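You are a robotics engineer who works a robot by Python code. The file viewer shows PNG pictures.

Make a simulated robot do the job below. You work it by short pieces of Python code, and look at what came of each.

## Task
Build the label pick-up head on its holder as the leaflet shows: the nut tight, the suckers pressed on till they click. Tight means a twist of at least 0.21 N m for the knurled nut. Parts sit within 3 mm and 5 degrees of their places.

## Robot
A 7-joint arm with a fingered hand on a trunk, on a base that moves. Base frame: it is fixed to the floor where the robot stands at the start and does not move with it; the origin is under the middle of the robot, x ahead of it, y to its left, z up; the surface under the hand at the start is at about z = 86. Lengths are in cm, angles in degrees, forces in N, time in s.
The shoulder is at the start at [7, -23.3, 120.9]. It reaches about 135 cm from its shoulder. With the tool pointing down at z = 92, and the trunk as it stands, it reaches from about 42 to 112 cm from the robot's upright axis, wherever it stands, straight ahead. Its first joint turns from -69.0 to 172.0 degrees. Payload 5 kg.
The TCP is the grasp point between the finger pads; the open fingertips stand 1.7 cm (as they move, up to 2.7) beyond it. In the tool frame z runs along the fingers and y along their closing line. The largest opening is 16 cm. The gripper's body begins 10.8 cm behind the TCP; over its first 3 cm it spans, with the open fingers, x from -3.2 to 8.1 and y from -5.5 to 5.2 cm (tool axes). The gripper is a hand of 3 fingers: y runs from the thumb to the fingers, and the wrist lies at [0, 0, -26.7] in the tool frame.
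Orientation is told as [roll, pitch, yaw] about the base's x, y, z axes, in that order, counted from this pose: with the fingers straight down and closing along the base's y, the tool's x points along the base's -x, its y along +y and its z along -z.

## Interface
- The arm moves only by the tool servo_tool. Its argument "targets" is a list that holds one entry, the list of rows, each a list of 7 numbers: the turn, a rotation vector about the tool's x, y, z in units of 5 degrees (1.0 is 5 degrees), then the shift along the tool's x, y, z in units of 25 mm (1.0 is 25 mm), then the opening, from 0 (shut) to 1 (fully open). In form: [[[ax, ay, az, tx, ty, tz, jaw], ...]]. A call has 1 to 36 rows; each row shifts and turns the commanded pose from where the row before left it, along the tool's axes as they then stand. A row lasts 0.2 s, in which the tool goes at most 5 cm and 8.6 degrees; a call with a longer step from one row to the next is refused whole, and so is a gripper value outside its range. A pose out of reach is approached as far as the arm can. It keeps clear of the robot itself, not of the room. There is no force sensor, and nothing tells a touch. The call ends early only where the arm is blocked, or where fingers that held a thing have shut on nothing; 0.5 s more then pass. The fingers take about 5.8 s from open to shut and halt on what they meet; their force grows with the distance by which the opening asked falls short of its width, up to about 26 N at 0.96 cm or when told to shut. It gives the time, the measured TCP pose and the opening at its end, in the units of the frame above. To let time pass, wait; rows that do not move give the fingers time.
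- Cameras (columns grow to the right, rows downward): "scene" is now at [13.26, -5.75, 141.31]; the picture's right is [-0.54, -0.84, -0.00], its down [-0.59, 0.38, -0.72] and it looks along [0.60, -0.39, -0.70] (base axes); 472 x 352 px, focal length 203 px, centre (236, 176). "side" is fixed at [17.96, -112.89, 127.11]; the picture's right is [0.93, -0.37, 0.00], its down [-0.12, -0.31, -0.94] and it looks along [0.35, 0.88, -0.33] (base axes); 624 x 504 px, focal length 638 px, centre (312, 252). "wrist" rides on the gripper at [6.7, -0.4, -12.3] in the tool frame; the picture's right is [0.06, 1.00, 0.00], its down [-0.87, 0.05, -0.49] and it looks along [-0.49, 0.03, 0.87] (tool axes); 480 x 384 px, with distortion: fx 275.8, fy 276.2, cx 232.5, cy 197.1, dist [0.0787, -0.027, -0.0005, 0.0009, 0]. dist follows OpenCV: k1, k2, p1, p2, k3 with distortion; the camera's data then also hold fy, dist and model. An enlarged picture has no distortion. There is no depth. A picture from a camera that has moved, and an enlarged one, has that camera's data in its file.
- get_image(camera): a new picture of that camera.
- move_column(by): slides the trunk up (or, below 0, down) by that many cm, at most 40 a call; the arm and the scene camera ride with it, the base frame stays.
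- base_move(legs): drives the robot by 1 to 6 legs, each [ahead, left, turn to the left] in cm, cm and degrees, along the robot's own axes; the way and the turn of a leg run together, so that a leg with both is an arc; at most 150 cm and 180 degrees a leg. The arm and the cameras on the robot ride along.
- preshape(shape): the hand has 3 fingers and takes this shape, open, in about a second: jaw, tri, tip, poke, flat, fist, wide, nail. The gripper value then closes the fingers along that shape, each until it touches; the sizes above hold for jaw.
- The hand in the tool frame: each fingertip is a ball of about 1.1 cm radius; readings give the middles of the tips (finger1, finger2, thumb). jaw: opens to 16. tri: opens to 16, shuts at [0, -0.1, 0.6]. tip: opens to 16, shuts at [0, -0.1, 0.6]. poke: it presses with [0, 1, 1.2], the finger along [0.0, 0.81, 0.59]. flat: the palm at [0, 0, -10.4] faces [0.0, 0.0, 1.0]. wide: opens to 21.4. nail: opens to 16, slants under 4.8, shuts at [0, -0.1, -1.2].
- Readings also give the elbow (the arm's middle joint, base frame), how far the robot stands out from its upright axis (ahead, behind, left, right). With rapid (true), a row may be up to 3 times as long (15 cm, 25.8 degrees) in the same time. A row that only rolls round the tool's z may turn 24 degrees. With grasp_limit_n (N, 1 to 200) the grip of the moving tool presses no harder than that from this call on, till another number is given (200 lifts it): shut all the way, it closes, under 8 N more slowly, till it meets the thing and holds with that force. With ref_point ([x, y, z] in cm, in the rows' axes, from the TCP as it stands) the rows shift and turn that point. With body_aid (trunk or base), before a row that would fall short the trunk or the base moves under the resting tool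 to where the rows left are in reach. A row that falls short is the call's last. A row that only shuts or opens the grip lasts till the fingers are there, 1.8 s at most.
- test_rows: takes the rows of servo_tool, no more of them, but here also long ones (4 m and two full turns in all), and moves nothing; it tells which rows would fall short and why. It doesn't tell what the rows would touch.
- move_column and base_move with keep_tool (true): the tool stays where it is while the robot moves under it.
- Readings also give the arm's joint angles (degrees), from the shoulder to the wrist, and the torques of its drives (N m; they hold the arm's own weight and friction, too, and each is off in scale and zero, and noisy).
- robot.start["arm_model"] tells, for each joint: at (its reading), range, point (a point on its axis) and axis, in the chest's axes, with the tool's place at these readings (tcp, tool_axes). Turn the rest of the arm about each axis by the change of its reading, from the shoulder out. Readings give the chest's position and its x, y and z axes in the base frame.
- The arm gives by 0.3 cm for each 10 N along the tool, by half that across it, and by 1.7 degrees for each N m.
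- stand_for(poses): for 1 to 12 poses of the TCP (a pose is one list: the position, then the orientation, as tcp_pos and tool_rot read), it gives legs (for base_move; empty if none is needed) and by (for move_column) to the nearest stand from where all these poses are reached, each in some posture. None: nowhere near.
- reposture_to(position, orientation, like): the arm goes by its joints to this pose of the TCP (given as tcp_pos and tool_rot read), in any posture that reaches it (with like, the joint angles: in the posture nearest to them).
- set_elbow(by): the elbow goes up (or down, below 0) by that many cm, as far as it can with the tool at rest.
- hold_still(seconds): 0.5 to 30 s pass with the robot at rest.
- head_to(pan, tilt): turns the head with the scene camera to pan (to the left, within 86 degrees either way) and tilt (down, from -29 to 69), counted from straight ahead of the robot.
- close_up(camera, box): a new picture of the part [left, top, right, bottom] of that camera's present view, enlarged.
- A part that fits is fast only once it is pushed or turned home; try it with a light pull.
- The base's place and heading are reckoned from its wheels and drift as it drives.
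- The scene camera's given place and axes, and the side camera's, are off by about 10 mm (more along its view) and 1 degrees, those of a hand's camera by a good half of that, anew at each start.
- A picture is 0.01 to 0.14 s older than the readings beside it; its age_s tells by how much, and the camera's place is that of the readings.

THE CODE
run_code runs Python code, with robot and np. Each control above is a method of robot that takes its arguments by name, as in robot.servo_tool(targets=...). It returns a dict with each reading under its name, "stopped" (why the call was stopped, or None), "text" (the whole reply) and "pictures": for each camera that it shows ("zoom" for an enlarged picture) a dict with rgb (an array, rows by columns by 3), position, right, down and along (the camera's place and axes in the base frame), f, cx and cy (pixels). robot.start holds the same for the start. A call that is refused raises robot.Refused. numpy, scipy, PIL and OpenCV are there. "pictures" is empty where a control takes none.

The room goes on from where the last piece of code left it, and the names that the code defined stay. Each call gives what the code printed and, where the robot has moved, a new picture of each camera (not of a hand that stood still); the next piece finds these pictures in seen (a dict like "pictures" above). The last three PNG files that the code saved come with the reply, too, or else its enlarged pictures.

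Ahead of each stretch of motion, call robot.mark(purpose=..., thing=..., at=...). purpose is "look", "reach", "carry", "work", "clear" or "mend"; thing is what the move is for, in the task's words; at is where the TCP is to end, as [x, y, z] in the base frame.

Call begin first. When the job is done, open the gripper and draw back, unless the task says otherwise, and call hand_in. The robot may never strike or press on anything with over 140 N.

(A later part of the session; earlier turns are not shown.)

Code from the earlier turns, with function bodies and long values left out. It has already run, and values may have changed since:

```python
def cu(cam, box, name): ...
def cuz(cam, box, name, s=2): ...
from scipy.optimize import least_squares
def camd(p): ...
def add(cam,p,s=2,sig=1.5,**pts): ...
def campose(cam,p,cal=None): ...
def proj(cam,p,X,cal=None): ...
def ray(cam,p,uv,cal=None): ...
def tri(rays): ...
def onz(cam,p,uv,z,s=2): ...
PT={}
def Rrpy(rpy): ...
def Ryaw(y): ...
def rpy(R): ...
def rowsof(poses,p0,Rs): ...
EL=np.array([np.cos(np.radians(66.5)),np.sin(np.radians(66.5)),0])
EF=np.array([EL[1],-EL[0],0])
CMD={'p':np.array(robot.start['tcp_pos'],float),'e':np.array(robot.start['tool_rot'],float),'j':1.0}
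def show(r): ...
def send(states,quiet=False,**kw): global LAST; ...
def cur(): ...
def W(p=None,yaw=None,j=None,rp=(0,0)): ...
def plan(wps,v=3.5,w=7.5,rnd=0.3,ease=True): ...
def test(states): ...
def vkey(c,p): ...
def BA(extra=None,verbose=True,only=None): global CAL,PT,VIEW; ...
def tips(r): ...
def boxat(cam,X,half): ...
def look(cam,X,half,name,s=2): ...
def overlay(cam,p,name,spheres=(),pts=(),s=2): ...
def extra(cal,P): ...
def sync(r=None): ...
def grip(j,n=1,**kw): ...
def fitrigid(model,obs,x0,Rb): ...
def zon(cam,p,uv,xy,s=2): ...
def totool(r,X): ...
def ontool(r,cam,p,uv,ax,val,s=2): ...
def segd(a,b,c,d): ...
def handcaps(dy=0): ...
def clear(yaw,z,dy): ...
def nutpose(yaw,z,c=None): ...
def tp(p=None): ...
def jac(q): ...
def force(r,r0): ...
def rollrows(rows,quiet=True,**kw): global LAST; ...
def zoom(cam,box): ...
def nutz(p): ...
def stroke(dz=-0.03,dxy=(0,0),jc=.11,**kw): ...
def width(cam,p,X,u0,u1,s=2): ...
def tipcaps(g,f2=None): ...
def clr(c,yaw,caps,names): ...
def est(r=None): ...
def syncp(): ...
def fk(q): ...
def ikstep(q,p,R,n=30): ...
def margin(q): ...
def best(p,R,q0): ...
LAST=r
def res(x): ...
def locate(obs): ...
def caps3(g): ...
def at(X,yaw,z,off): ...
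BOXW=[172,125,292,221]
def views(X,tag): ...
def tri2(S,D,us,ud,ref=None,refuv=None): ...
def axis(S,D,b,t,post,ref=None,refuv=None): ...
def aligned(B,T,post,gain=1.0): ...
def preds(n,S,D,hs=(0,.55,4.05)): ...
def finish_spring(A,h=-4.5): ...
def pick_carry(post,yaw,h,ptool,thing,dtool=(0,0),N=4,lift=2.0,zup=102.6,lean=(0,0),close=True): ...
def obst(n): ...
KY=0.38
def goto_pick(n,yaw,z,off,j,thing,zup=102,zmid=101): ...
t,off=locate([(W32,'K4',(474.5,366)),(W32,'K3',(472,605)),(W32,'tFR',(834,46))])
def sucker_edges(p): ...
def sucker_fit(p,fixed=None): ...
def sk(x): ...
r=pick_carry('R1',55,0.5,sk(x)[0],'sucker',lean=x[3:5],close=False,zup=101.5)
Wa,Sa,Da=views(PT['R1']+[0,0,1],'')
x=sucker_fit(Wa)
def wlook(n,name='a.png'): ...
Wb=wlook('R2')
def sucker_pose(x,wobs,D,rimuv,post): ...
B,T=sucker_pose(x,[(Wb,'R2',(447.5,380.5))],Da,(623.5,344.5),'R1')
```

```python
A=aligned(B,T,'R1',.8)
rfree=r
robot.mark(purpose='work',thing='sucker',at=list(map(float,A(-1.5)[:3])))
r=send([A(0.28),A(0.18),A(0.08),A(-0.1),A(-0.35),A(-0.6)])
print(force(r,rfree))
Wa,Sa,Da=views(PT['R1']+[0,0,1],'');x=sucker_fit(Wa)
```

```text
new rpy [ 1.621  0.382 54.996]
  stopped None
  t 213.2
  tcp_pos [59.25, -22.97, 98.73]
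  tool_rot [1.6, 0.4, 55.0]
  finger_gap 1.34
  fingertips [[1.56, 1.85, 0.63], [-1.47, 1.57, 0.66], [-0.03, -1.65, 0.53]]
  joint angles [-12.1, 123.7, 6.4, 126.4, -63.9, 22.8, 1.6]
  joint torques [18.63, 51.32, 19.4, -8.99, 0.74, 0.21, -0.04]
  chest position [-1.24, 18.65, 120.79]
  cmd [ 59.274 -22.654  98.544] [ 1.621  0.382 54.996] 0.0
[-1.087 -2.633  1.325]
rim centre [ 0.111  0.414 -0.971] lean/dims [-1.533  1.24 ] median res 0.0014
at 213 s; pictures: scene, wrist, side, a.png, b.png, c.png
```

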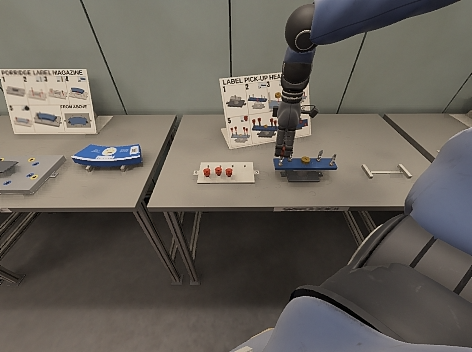

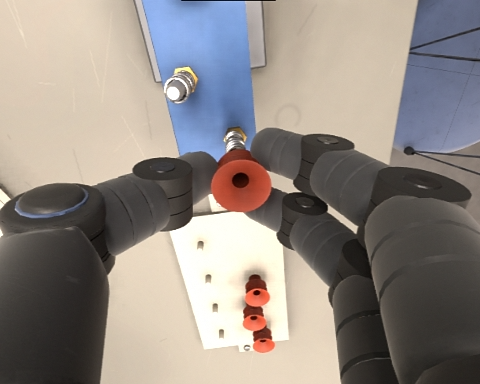

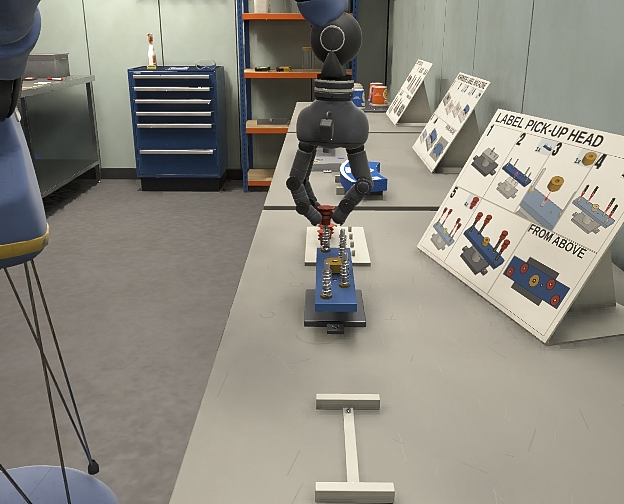

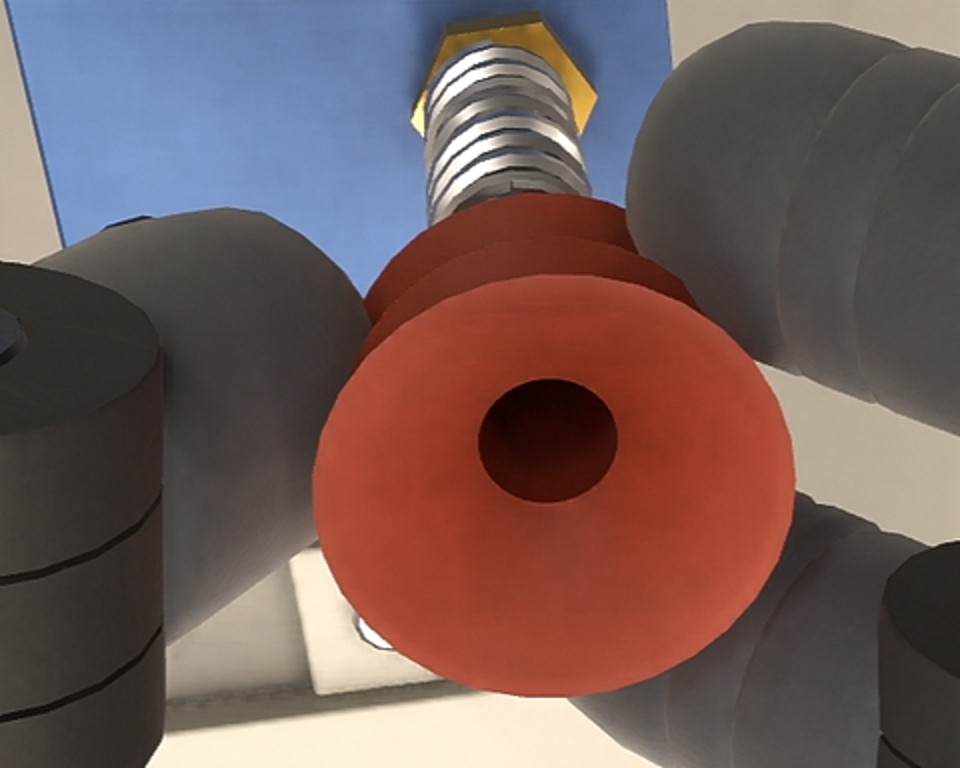

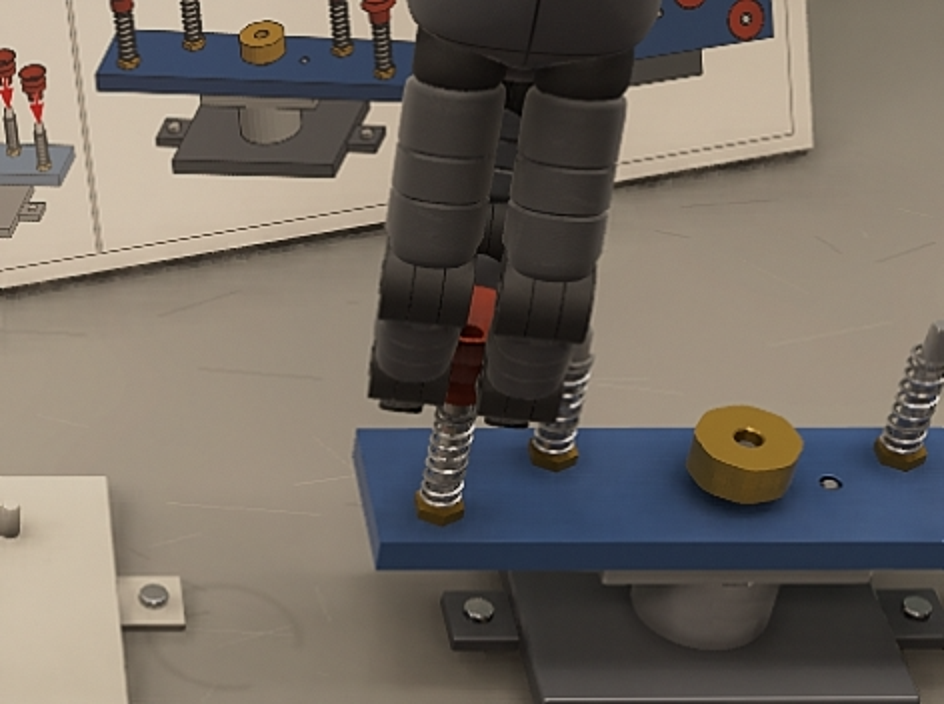

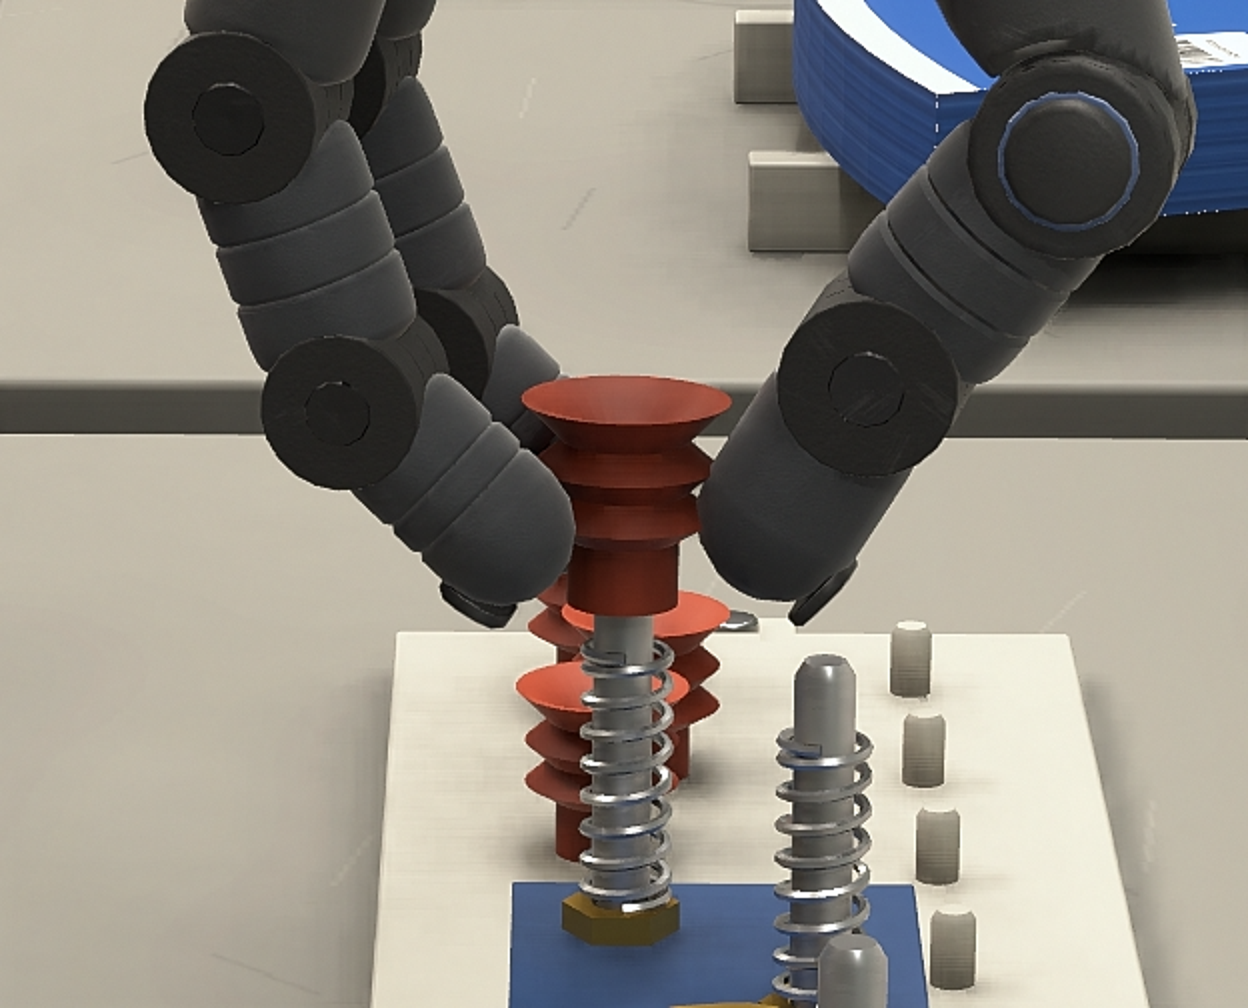

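```python
def rimdepth(post,hguess):
    p=zoom('side',BX[post]);im=p['rgb'].astype(float);red=im[...,0]-im[...,1]
    u=proj('side',p,PT[post]+[0,0,2.8+hguess]+1.4*EL);c=int(u[0]);v0=int(u[1])-22
    col=red[v0:v0+44,c-6:c+7].mean(1);k=np.argmax(col>45)
    if k==0: return None
    v=v0+k-1+(45-col[k-1])/(col[k]-col[k-1])+.5
    return round(float(zon('side',p,(c,v),PT[post]+1.4*EL,s=1)-2.8-PT[post][2]),3)
BX={n:boxat('side',PT[n]+[0,0,1],52) for n in ('R1','R2','R3','R4')}
print(rimdepth('R1',-.45))
dl=-0.07*EL;hg=-.45
for h in (-1.1,-1.5,-1.8):
    r=send(plan([A(h,dl)],v=.25),quiet=True,grasp_limit_n=24)
    F=force(r,rfree);d=rimdepth('R1',hg-.2);hg=d or hg
    print(h,'depth',d,'F',F,r['tcp_pos'],r['finger_gap'],r['stopped']);x=sucker_fit(zoom('wrist',BOXW))
    if F[2]>20 or r['stopped']: break
Wa,Sa,Da=views(PT['R1']+[0,0,1],'')
```

```text
-0.464
-1.1 depth -0.89 F [-1.914 -3.981  2.266] [59.18, -23.04, 98.15] 1.36 None
rim centre [ 0.159  0.423 -1.029] lean/dims [-0.104  1.572] median res 0.0018
-1.5 depth -0.898 F [-2.275 -5.721 16.643] [59.19, -23.16, 98.12] 1.41 None
rim centre [ 0.162  0.432 -1.086] lean/dims [-0.076  1.589] median res 0.0014
-1.8 depth -0.892 F [-2.947 -4.785 22.627] [59.2, -23.17, 98.08] 1.43 None
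rim centre [ 0.175  0.442 -1.129] lean/dims [0.284 1.528] median res 0.0016
at 216 s; pictures: scene, wrist, side, a.png, b.png, c.png
```

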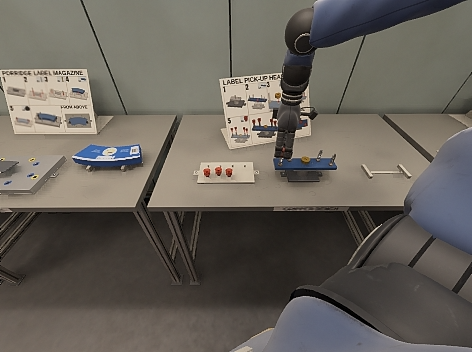

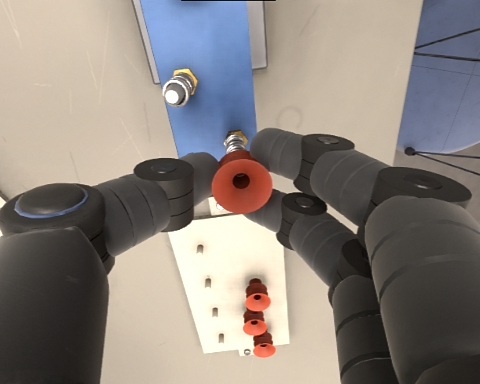

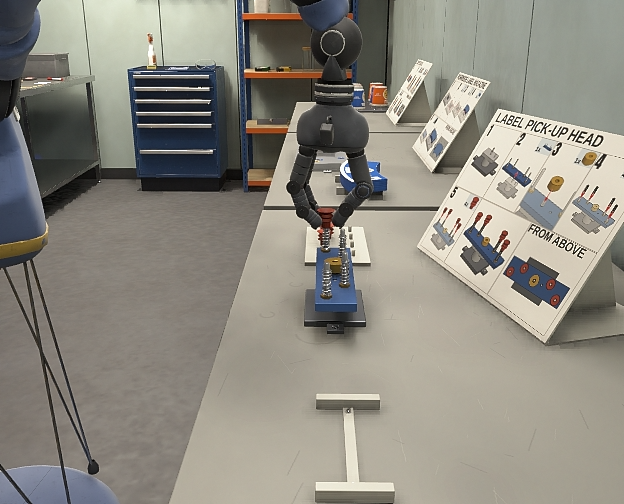

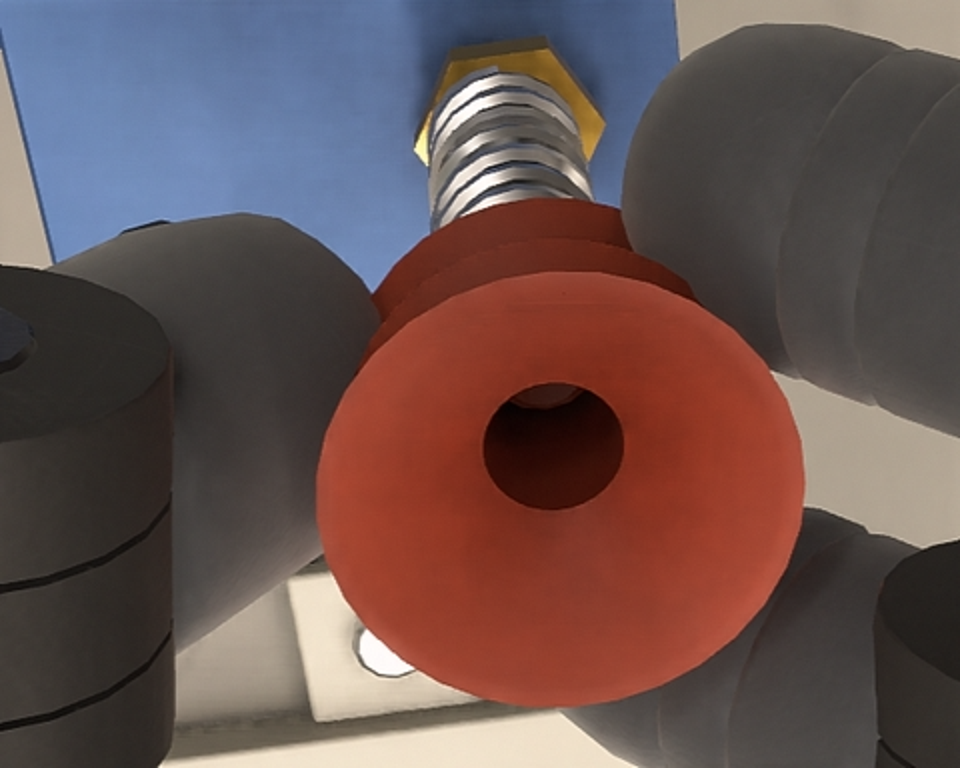

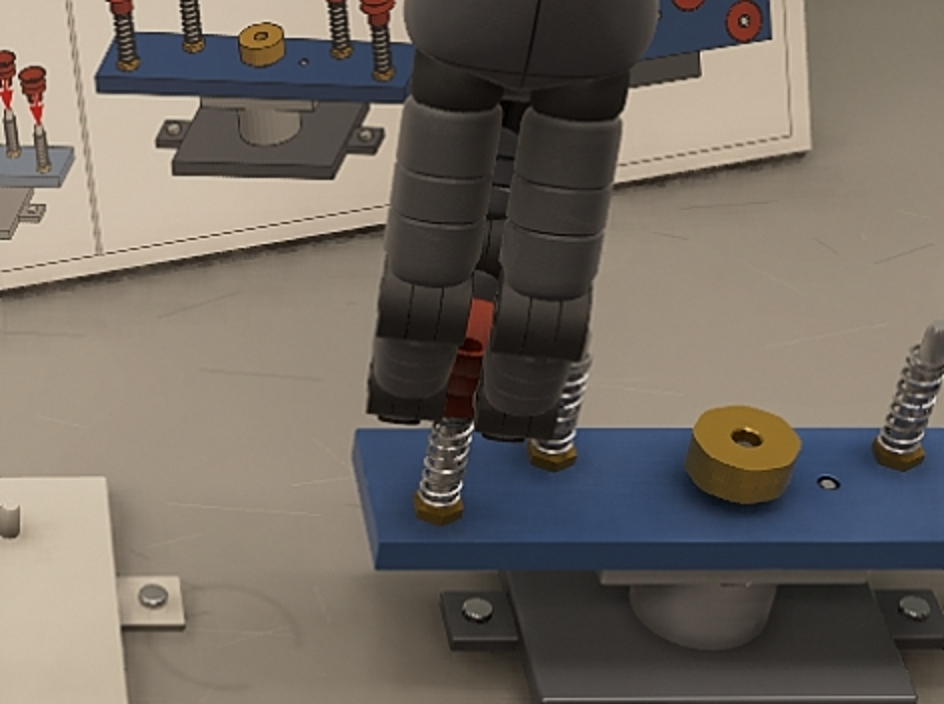

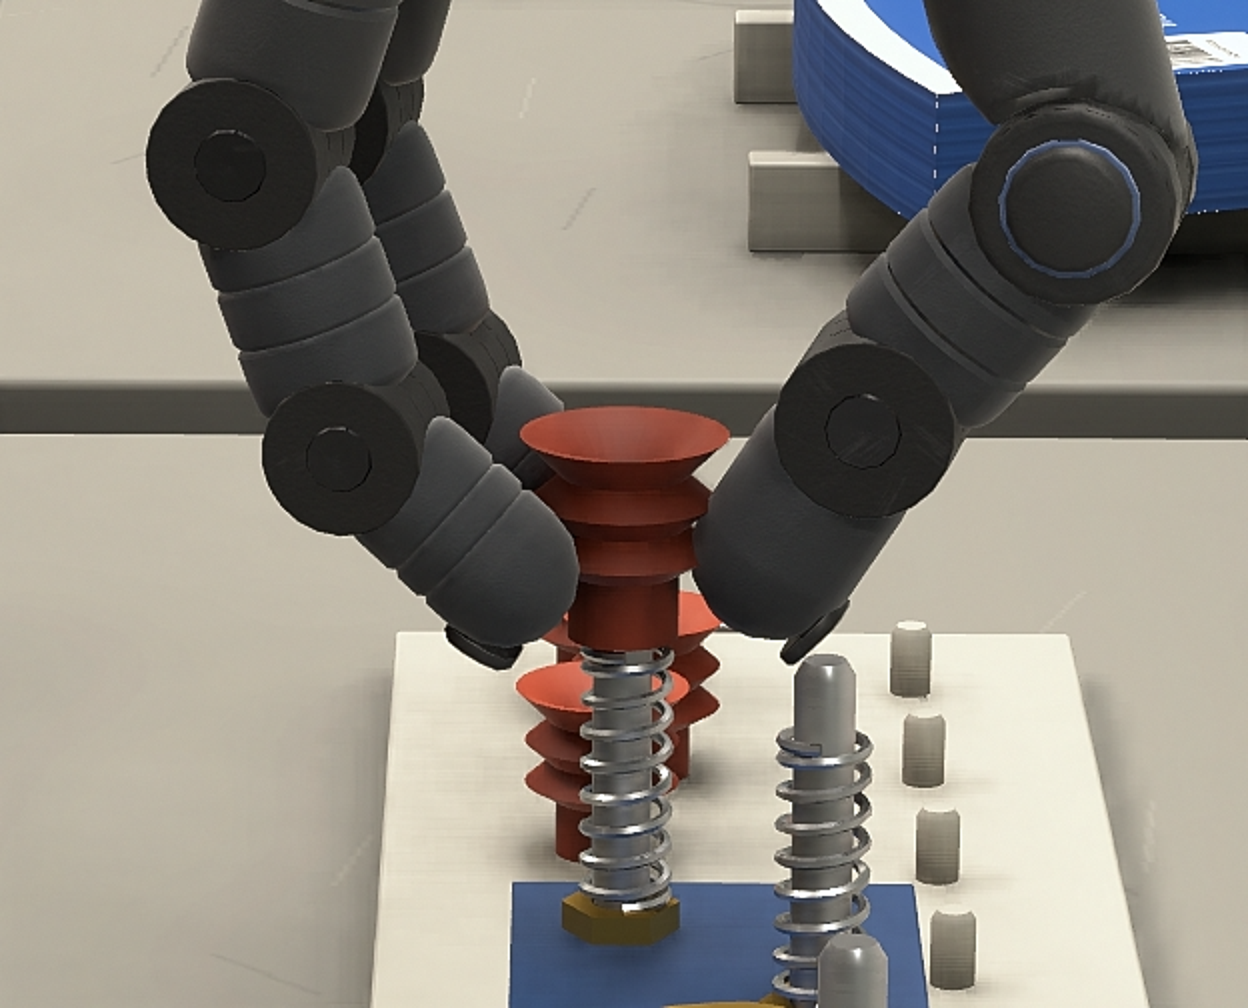

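```python
dl=-0.14*EL
r=send(plan([A(-0.78,dl)],v=.3),quiet=True)
print('depth',rimdepth('R1',-.9),'F',force(r,rfree),r['tcp_pos'],r['finger_gap'],r['stopped']);x=sucker_fit(zoom('wrist',BOXW))
Da=look('side',PT['R1']+[0,0,1],52,'c.png')
```

```text
depth -0.894 F [-0.732  3.607 -4.113] [59.07, -23.04, 98.24] 1.41 None
rim centre [ 0.164  0.463 -1.02 ] lean/dims [0.364 1.612] median res 0.0015
at 218 s; pictures: scene, wrist, side, c.png
```

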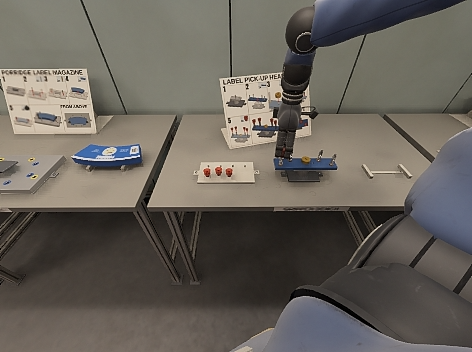

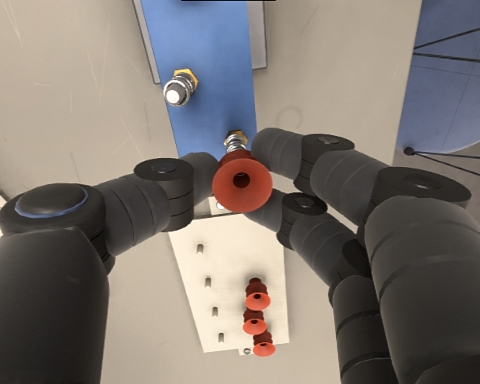

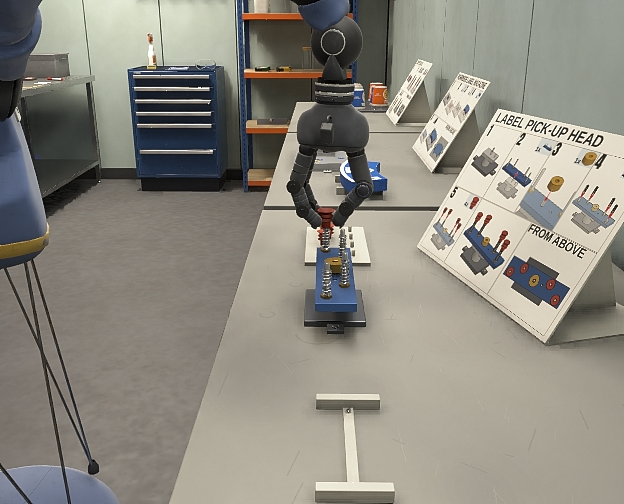

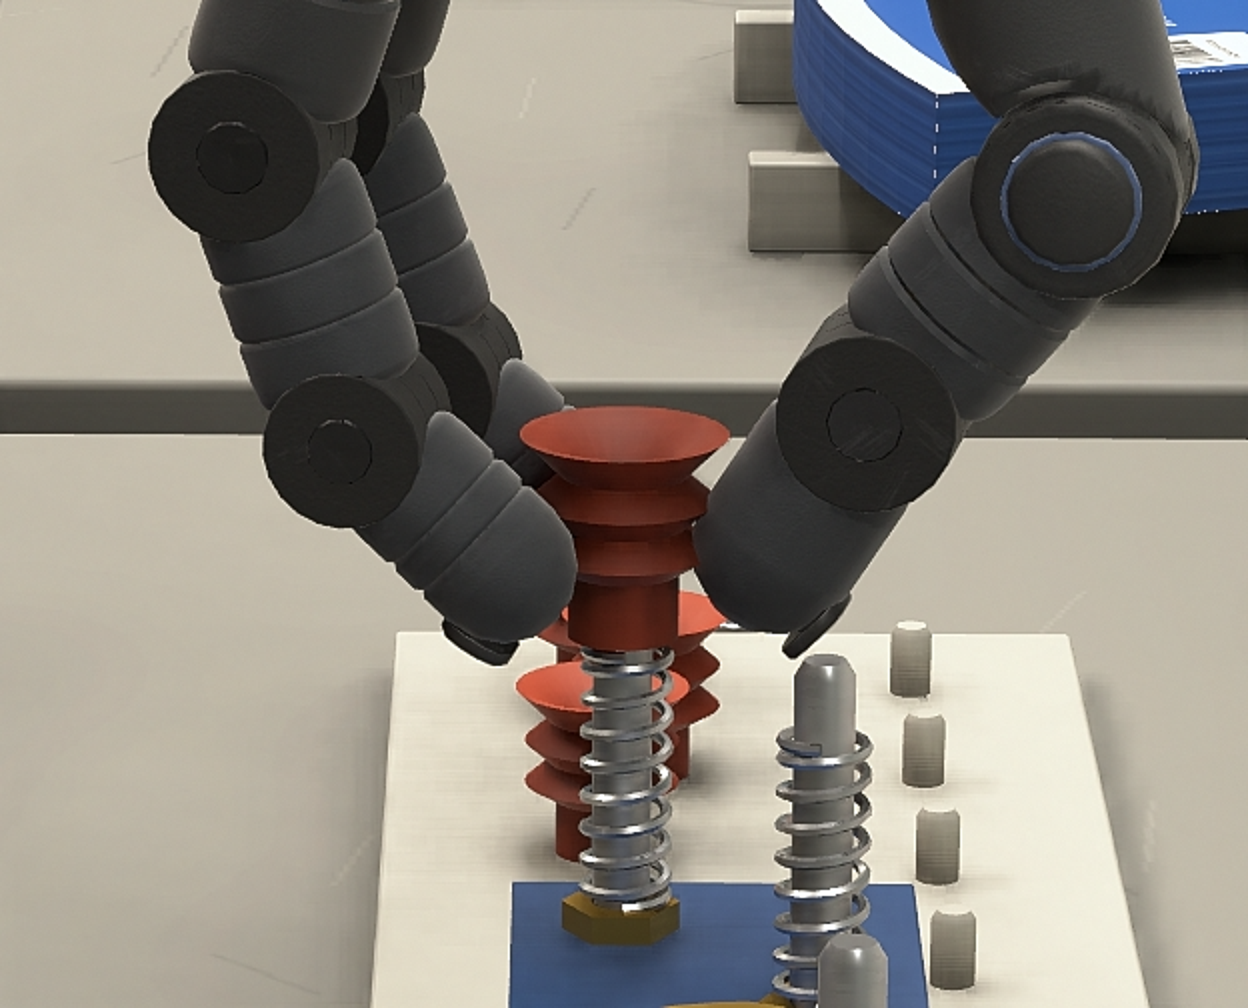

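```python
def release(A,dl):
    robot.mark(purpose='clear',thing='sucker',at=list(map(float,A(4)[:3])))
    return grip(0.215,quiet=True)
release(A,dl)
r=goto_pick('K3',76,92.0,(0,KY),.215,'sucker',zup=104,zmid=102)
W32=cuz('wrist',[110,60,370,268],'a.png')
for n in ('K1','K2','K3'): print(n,2*proj('wrist',W32,PT[n]-off))
print(rimdepth('R1',-.9))
D32=cuz('side',[284,194,388,278],'c.png')
```

```text
stopped None
  t 222.6
  tcp_pos [66.86, -5.27, 92.14]
  tool_rot [0.0, -0.2, 76.0]
  finger_gap 3.55
  fingertips [[1.53, 2.78, 0.71], [-1.54, 2.84, 0.56], [-0.06, -2.89, 0.37]]
  joint angles [-40.7, 135.1, 30.3, 123.0, -55.7, 16.5, -0.8]
  joint torques [31.18, 27.96, 17.64, -8.36, 0.02, -0.09, -0.08]
  chest position [-1.07, 18.92, 120.76]
  cmd [66.89  -4.956 92.   ] [ 0.  0. 76.] 0.215
K1 [381.646 768.724]
K2 [390.06  577.014]
K3 [490.951 368.832]
-0.875
at 223 s; pictures: scene, wrist, side, a.png, c.png
```

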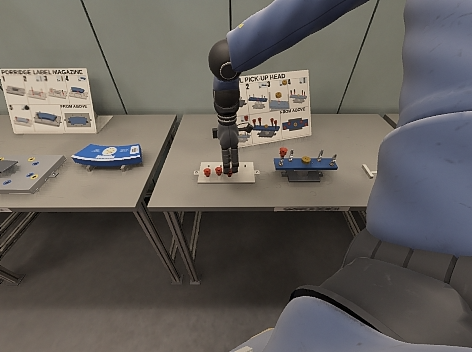

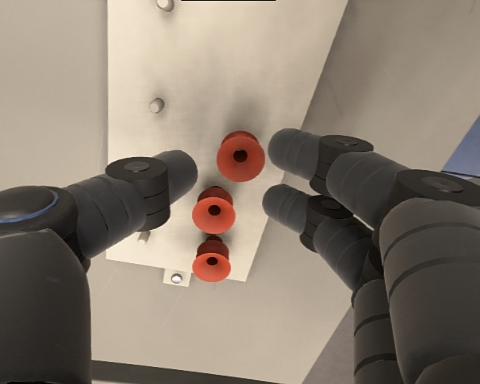

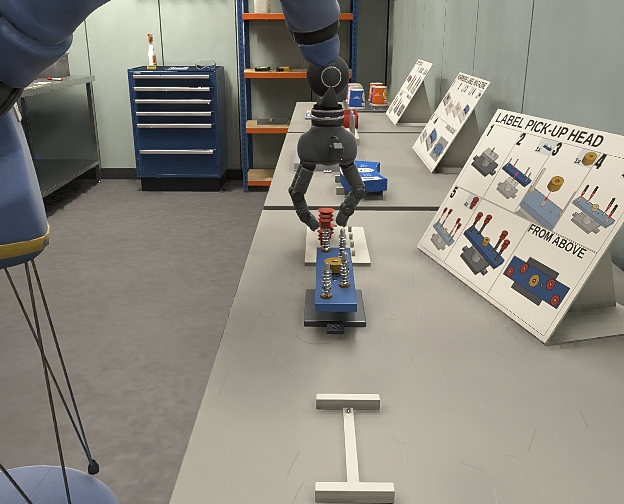

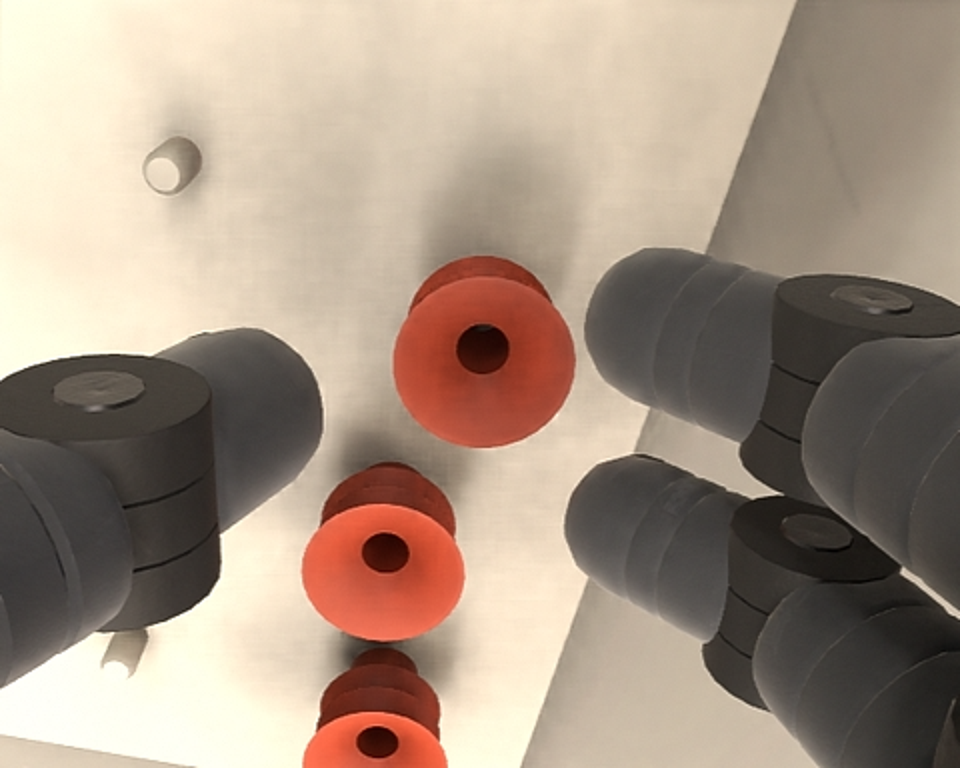

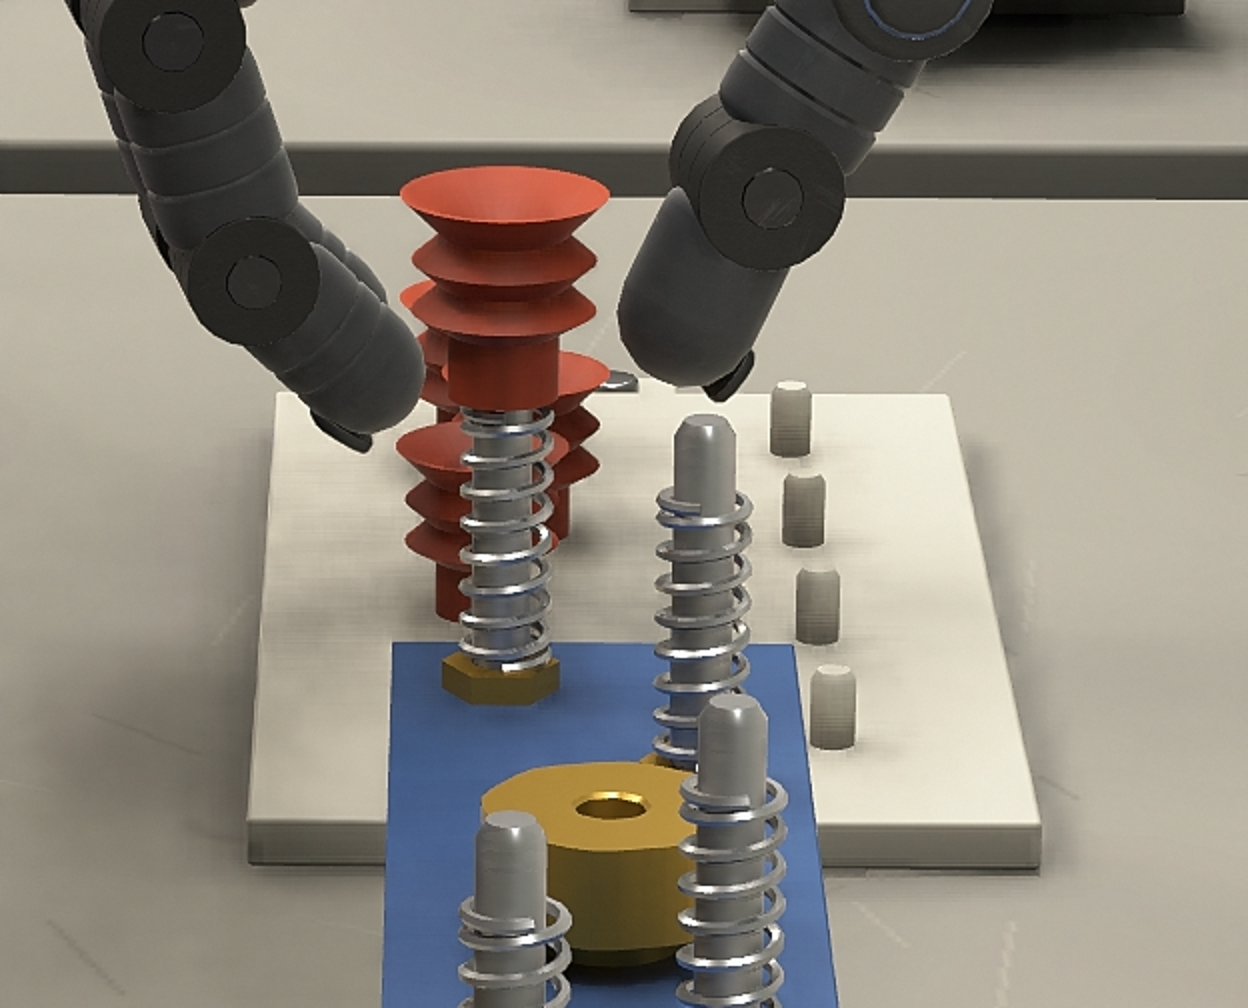

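```python
def pick_sucker(n,yaw,post,yaw2):
    g=at(PT[n],yaw,88.95,(0.04,0.4))
    robot.mark(purpose='reach',thing='sucker',at=list(map(float,g)))
    r=send(plan([W(g+[0,0,2.3],yaw),W(g,yaw)],v=0.8),quiet=True)
    x=sucker_fit(zoom('wrist',BOXW))
    assert not r['stopped'] and abs(x[0])<.3 and abs(x[1]-.4)<.3 and abs(x[2]+.7)<.35
    r=grip(0.0,grasp_limit_n=12,quiet=True);print(r['fingertips'],r['finger_gap'])
    x=sucker_fit(zoom('wrist',BOXW))
    assert not r['stopped'] and np.abs(x[3:]).max()<7
    CMD['p']=CMD['p']-0.12*EL-0.15*EF+[0,0,-.15]
    return pick_carry(post,yaw2,0.45,sk(x)[0],'sucker',lean=.7*x[3:5],close=False,zup=103.5)
t,off=locate([(W32,'K3',(484.5,364.5)),(W32,'K2',(383.5,574))]);CMD['p']=t['tcp_pos'].copy()
r=pick_sucker('K3',76,'R2',102)
Wa,Sa,Da=views(PT['R2']+[0,0,1],'');preds('R2',Sa,Da,(0,.5,3.3));x=sucker_fit(Wa)
Wb=cuz('wrist',[170,0,430,208],'a.png')
for n in ('stud','pin','R3'): print(n,2*proj('wrist',Wb,PT[n]-off))
```

```text
offset [ 0.016  0.303 -0.024] res [-0.3  0.2  0.3 -0.2]
rim centre [ 0.039  0.439 -0.684] lean/dims [-0.132 -0.074] median res 0.0017
[[1.51, 1.81, 0.71], [-1.54, 1.75, 0.57], [0.06, -1.87, 0.55]] 1.3
rim centre [-0.037  0.332 -0.725] lean/dims [-1.494  0.015] median res 0.0015
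  stopped None
  t 230.7
  tcp_pos [59.92, -27.46, 99.88]
  tool_rot [0.1, -1.0, 101.9]
  finger_gap 1.35
  fingertips [[1.47, 1.66, 0.82], [-1.5, 1.7, 0.61], [0.06, -1.87, 0.55]]
  joint angles [-6.2, 121.7, 0.9, 123.5, -65.9, 23.0, -51.7]
  joint torques [17.52, 55.84, 19.47, -9.72, -0.07, -0.11, -0.01]
  chest position [-1.22, 18.63, 120.9]
  cmd [ 59.862 -27.249  99.74 ] [  0.011  -1.046 102.   ] 0.0
scene [[471.5, 375.7], [474.5, 362.2], [492.0, 284.6]] scL [369.357 656.766] scR [807.472 654.914]
side [[620.8, 576.6], [621.4, 539.6], [624.9, 330.4]] scL [ 508.712 1270.009] scR [ 531.875 1736.018]
rim centre [-0.007  0.32  -0.748] lean/dims [-1.431  0.236] median res 0.0016
stud [520.507 299.819]
pin [630.597 137.957]
R3 [ 881.541 -126.399]
at 231 s; pictures: scene, wrist, side, b.png, c.png, a.png
```

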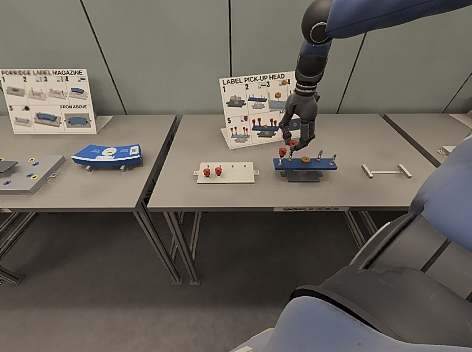

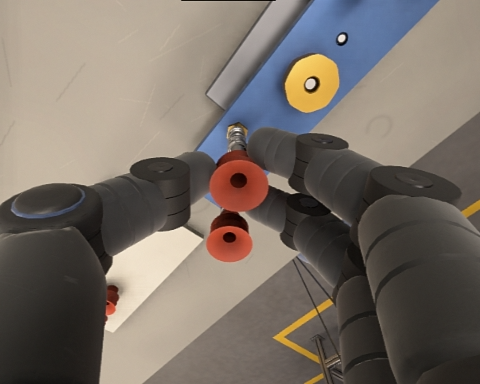

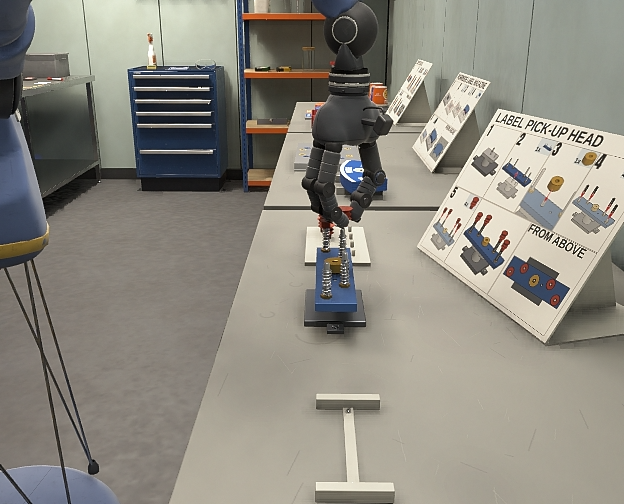

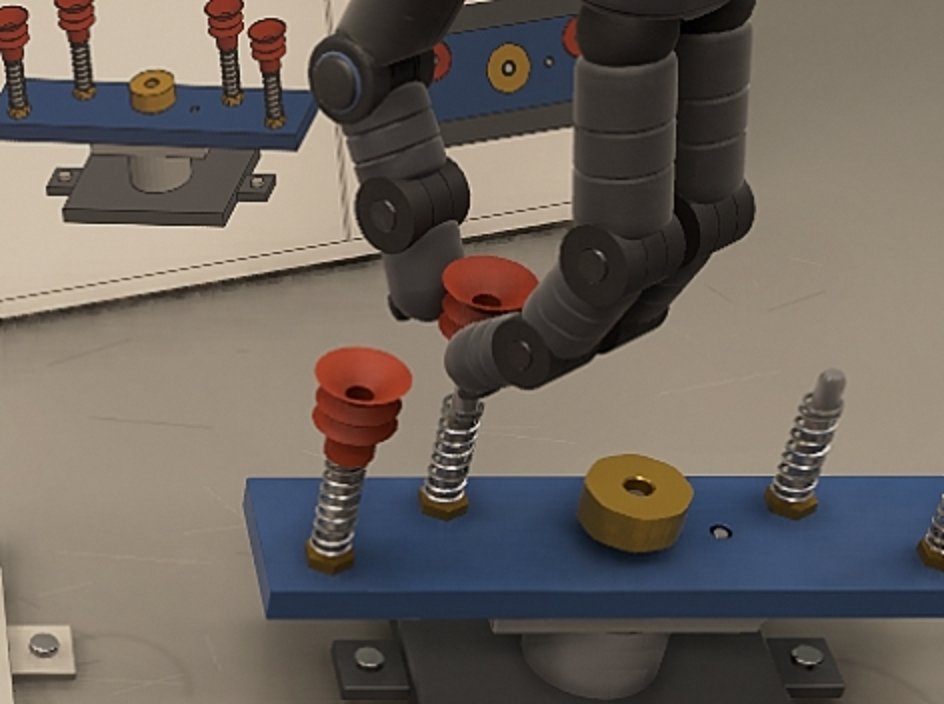

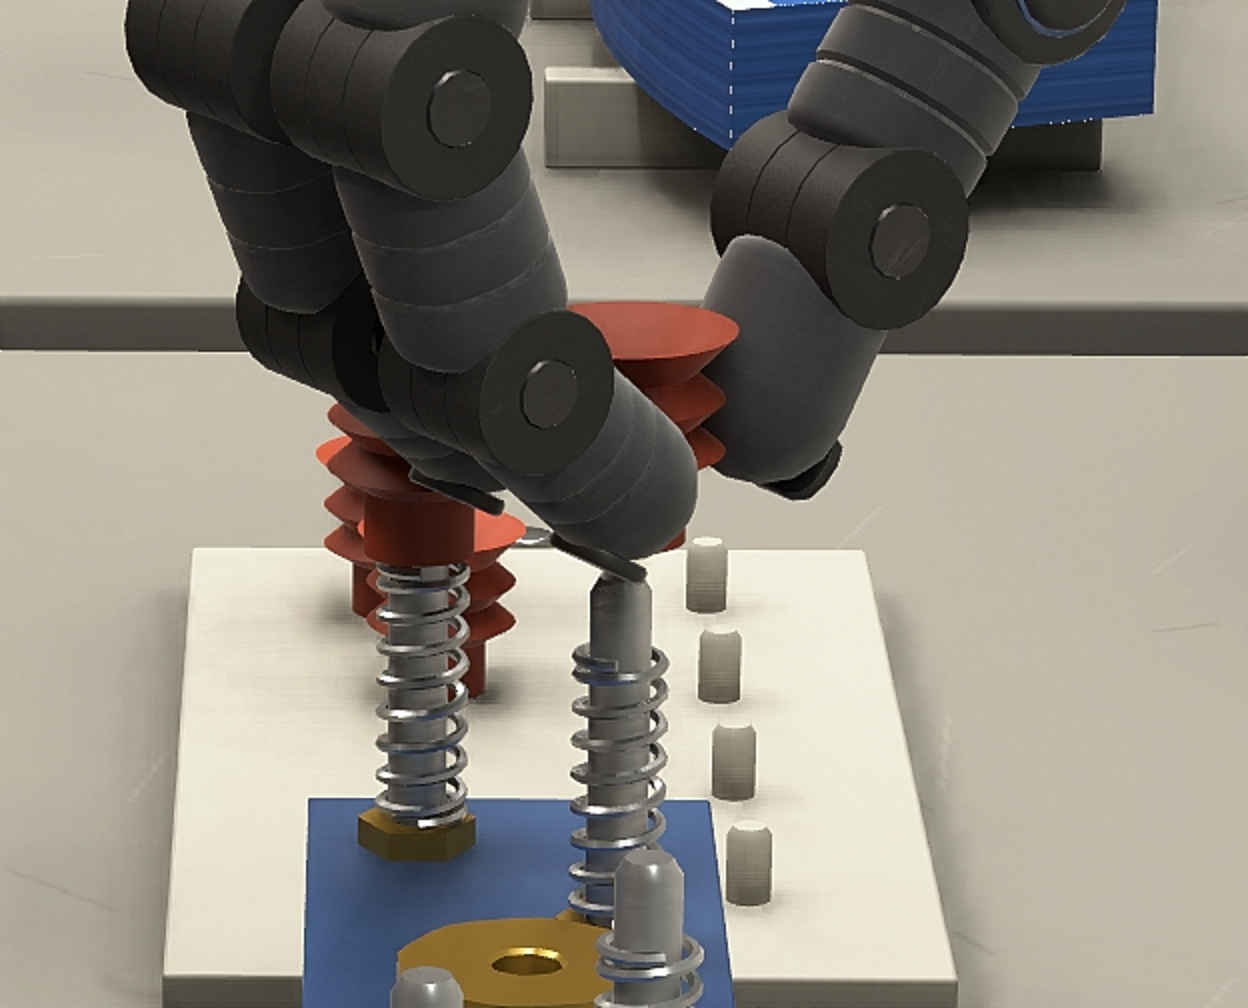

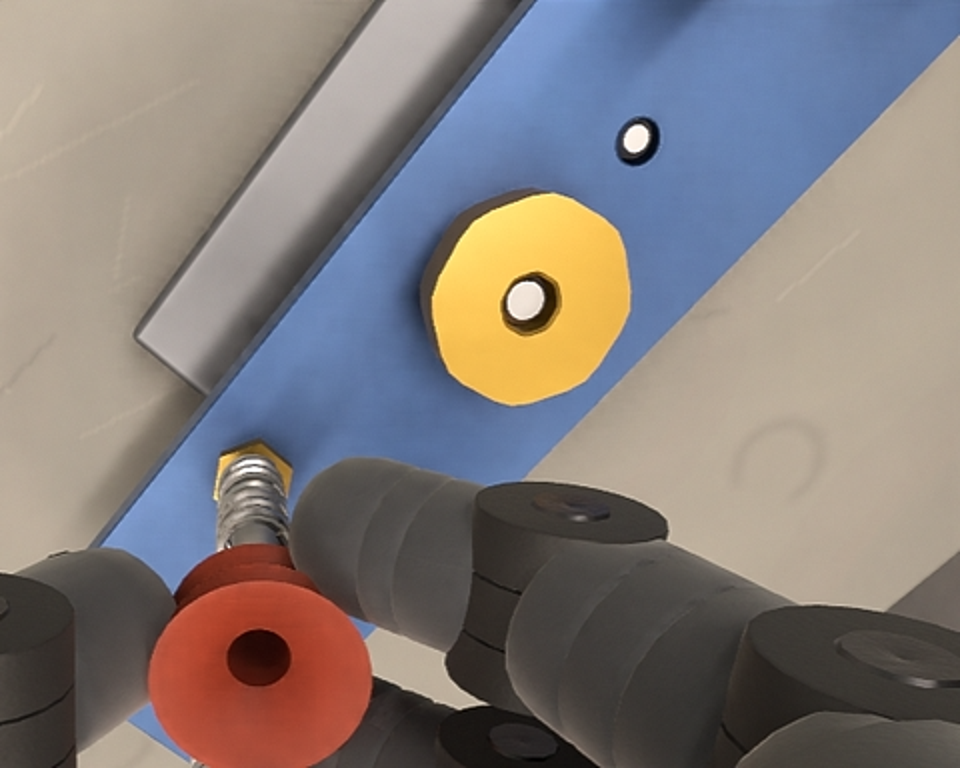

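```python
B,T=sucker_pose(x,[(Wb,'stud',(525.5,300)),(Wb,'pin',(636,138))],Da,(630.8,330.3),'R2')
X,e=tri2(Sa,Da,(490,284),(630.8,330.3),'scL',(369,657));d=X-PT['R2'];print('by scene',d@EL,d@EF,d[2],e)
B=B+(X-T)/2;T=T+(X-T)/2
A=aligned(B,T,'R2',.8);rfree=r
robot.mark(purpose='work',thing='sucker',at=list(map(float,A(-.9)[:3])))
r=send([A(0.35),A(0.2),A(0.08),A(-0.1),A(-0.35),A(-0.6)],quiet=True)
F=force(r,rfree);print('depth',rimdepth('R2',-.5),'F',F,r['stopped']);x=sucker_fit(zoom('wrist',BOXW))
Da=look('side',PT['R2']+[0,0,1],52,'c.png')
```

```text
off [ 0.081  0.315 -0.155] res [ 0.2  0.3  0.2  0.1 -0.1 -0. ]
bottom EL 0.06 EF 0.10 z 0.48 side px [628.697 539.706]
rim EL 0.07 EF 0.08 z 3.28 side px [630.72  330.273]
by scene 0.03228769174647663 0.07392875141218529 3.2874655531974355 0.005743148553534115
new rpy [  0.113  -1.418 101.998]
depth -0.639 F [ 0.094 -0.429  0.787] None
rim centre [-0.003  0.293 -0.772] lean/dims [-1.226 -0.227] median res 0.0014
at 232 s; pictures: scene, wrist, side, c.png
```

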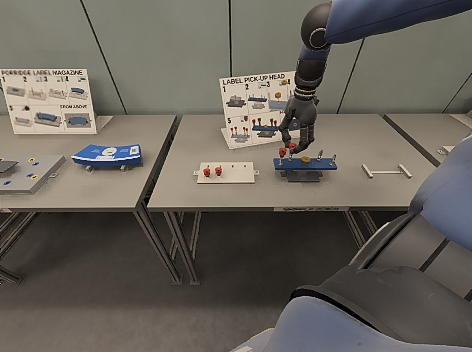

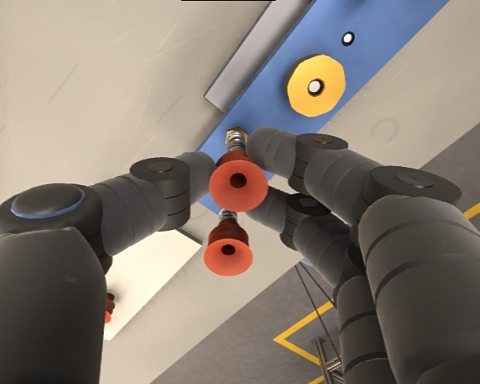

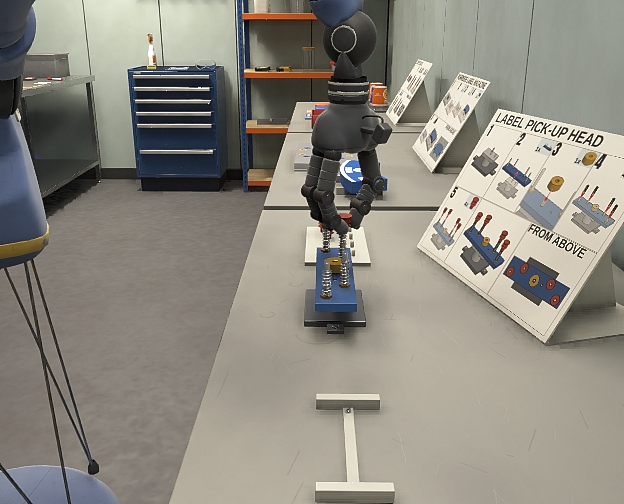

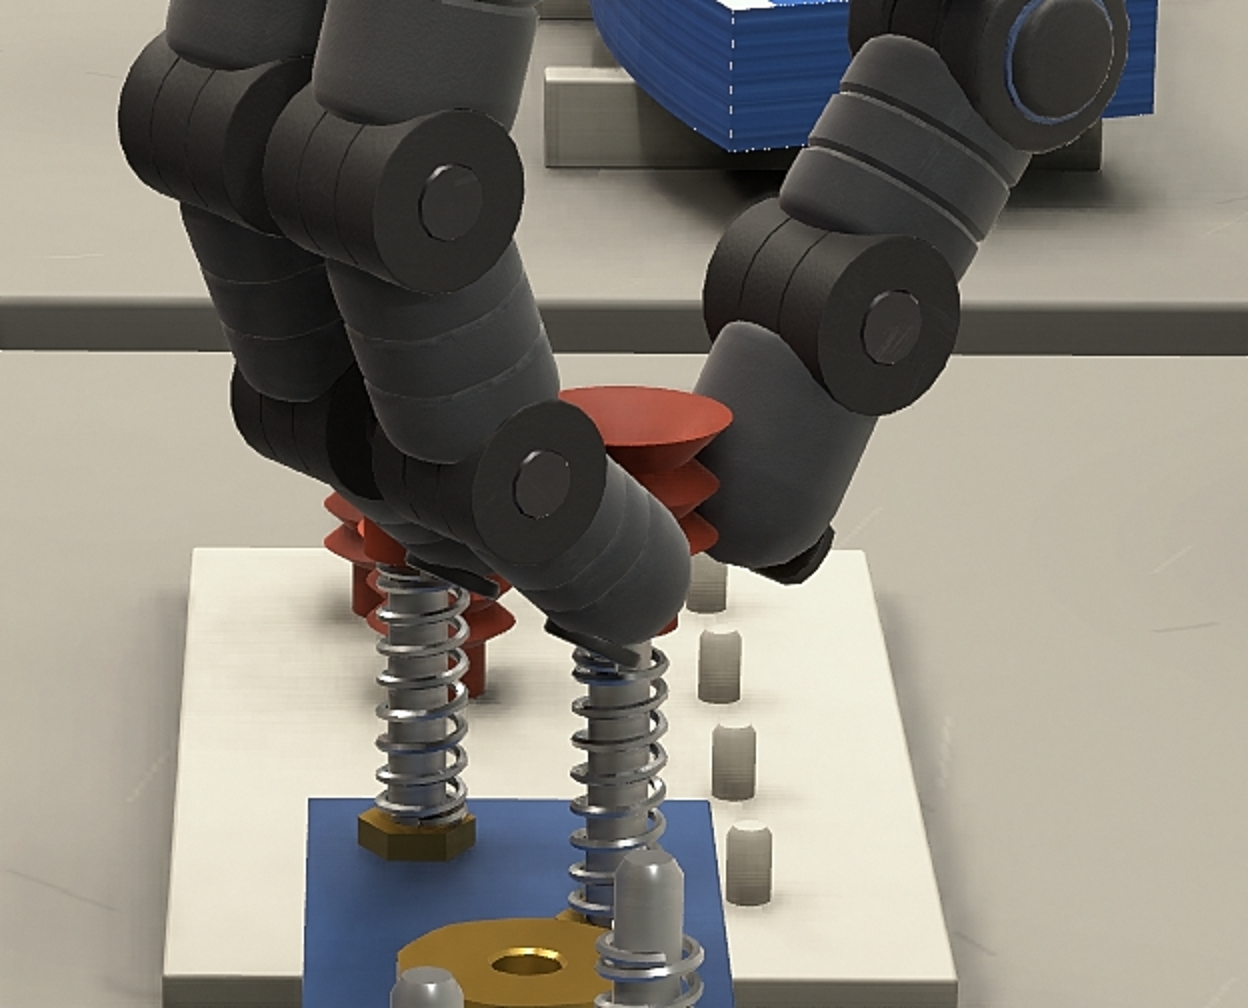

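```python
def press_pull(post,A,d0,h0=-0.6,dl=np.zeros(3)):
    hz=h0+(-0.89-d0)-0.04
    r=send(plan([A(hz-0.65,dl)],v=.25),quiet=True,grasp_limit_n=24)
    print('press depth',rimdepth(post,-.9),'F',force(r,rfree),r['stopped']);sucker_fit(zoom('wrist',BOXW))
    look('side',PT[post]+[0,0,1],52,'b.png')
    r=send(plan([A(hz+0.24,dl)],v=.3),quiet=True)
    print('pull depth',rimdepth(post,-.9),'F',force(r,rfree),r['stopped']);sucker_fit(zoom('wrist',BOXW))
    look('side',PT[post]+[0,0,1],52,'c.png')
    return r
r=press_pull('R2',A,-0.639)
```

```text
press depth -0.901 F [-1.326  1.374 12.58 ] None
rim centre [-0.004  0.32  -0.863] lean/dims [-0.894 -0.216] median res 0.0016
pull depth -0.891 F [ 1.074  3.649 -9.602] None
rim centre [-0.011  0.302 -0.786] lean/dims [-1.06  -0.018] median res 0.0017
at 235 s; pictures: scene, wrist, side, b.png, c.png
```

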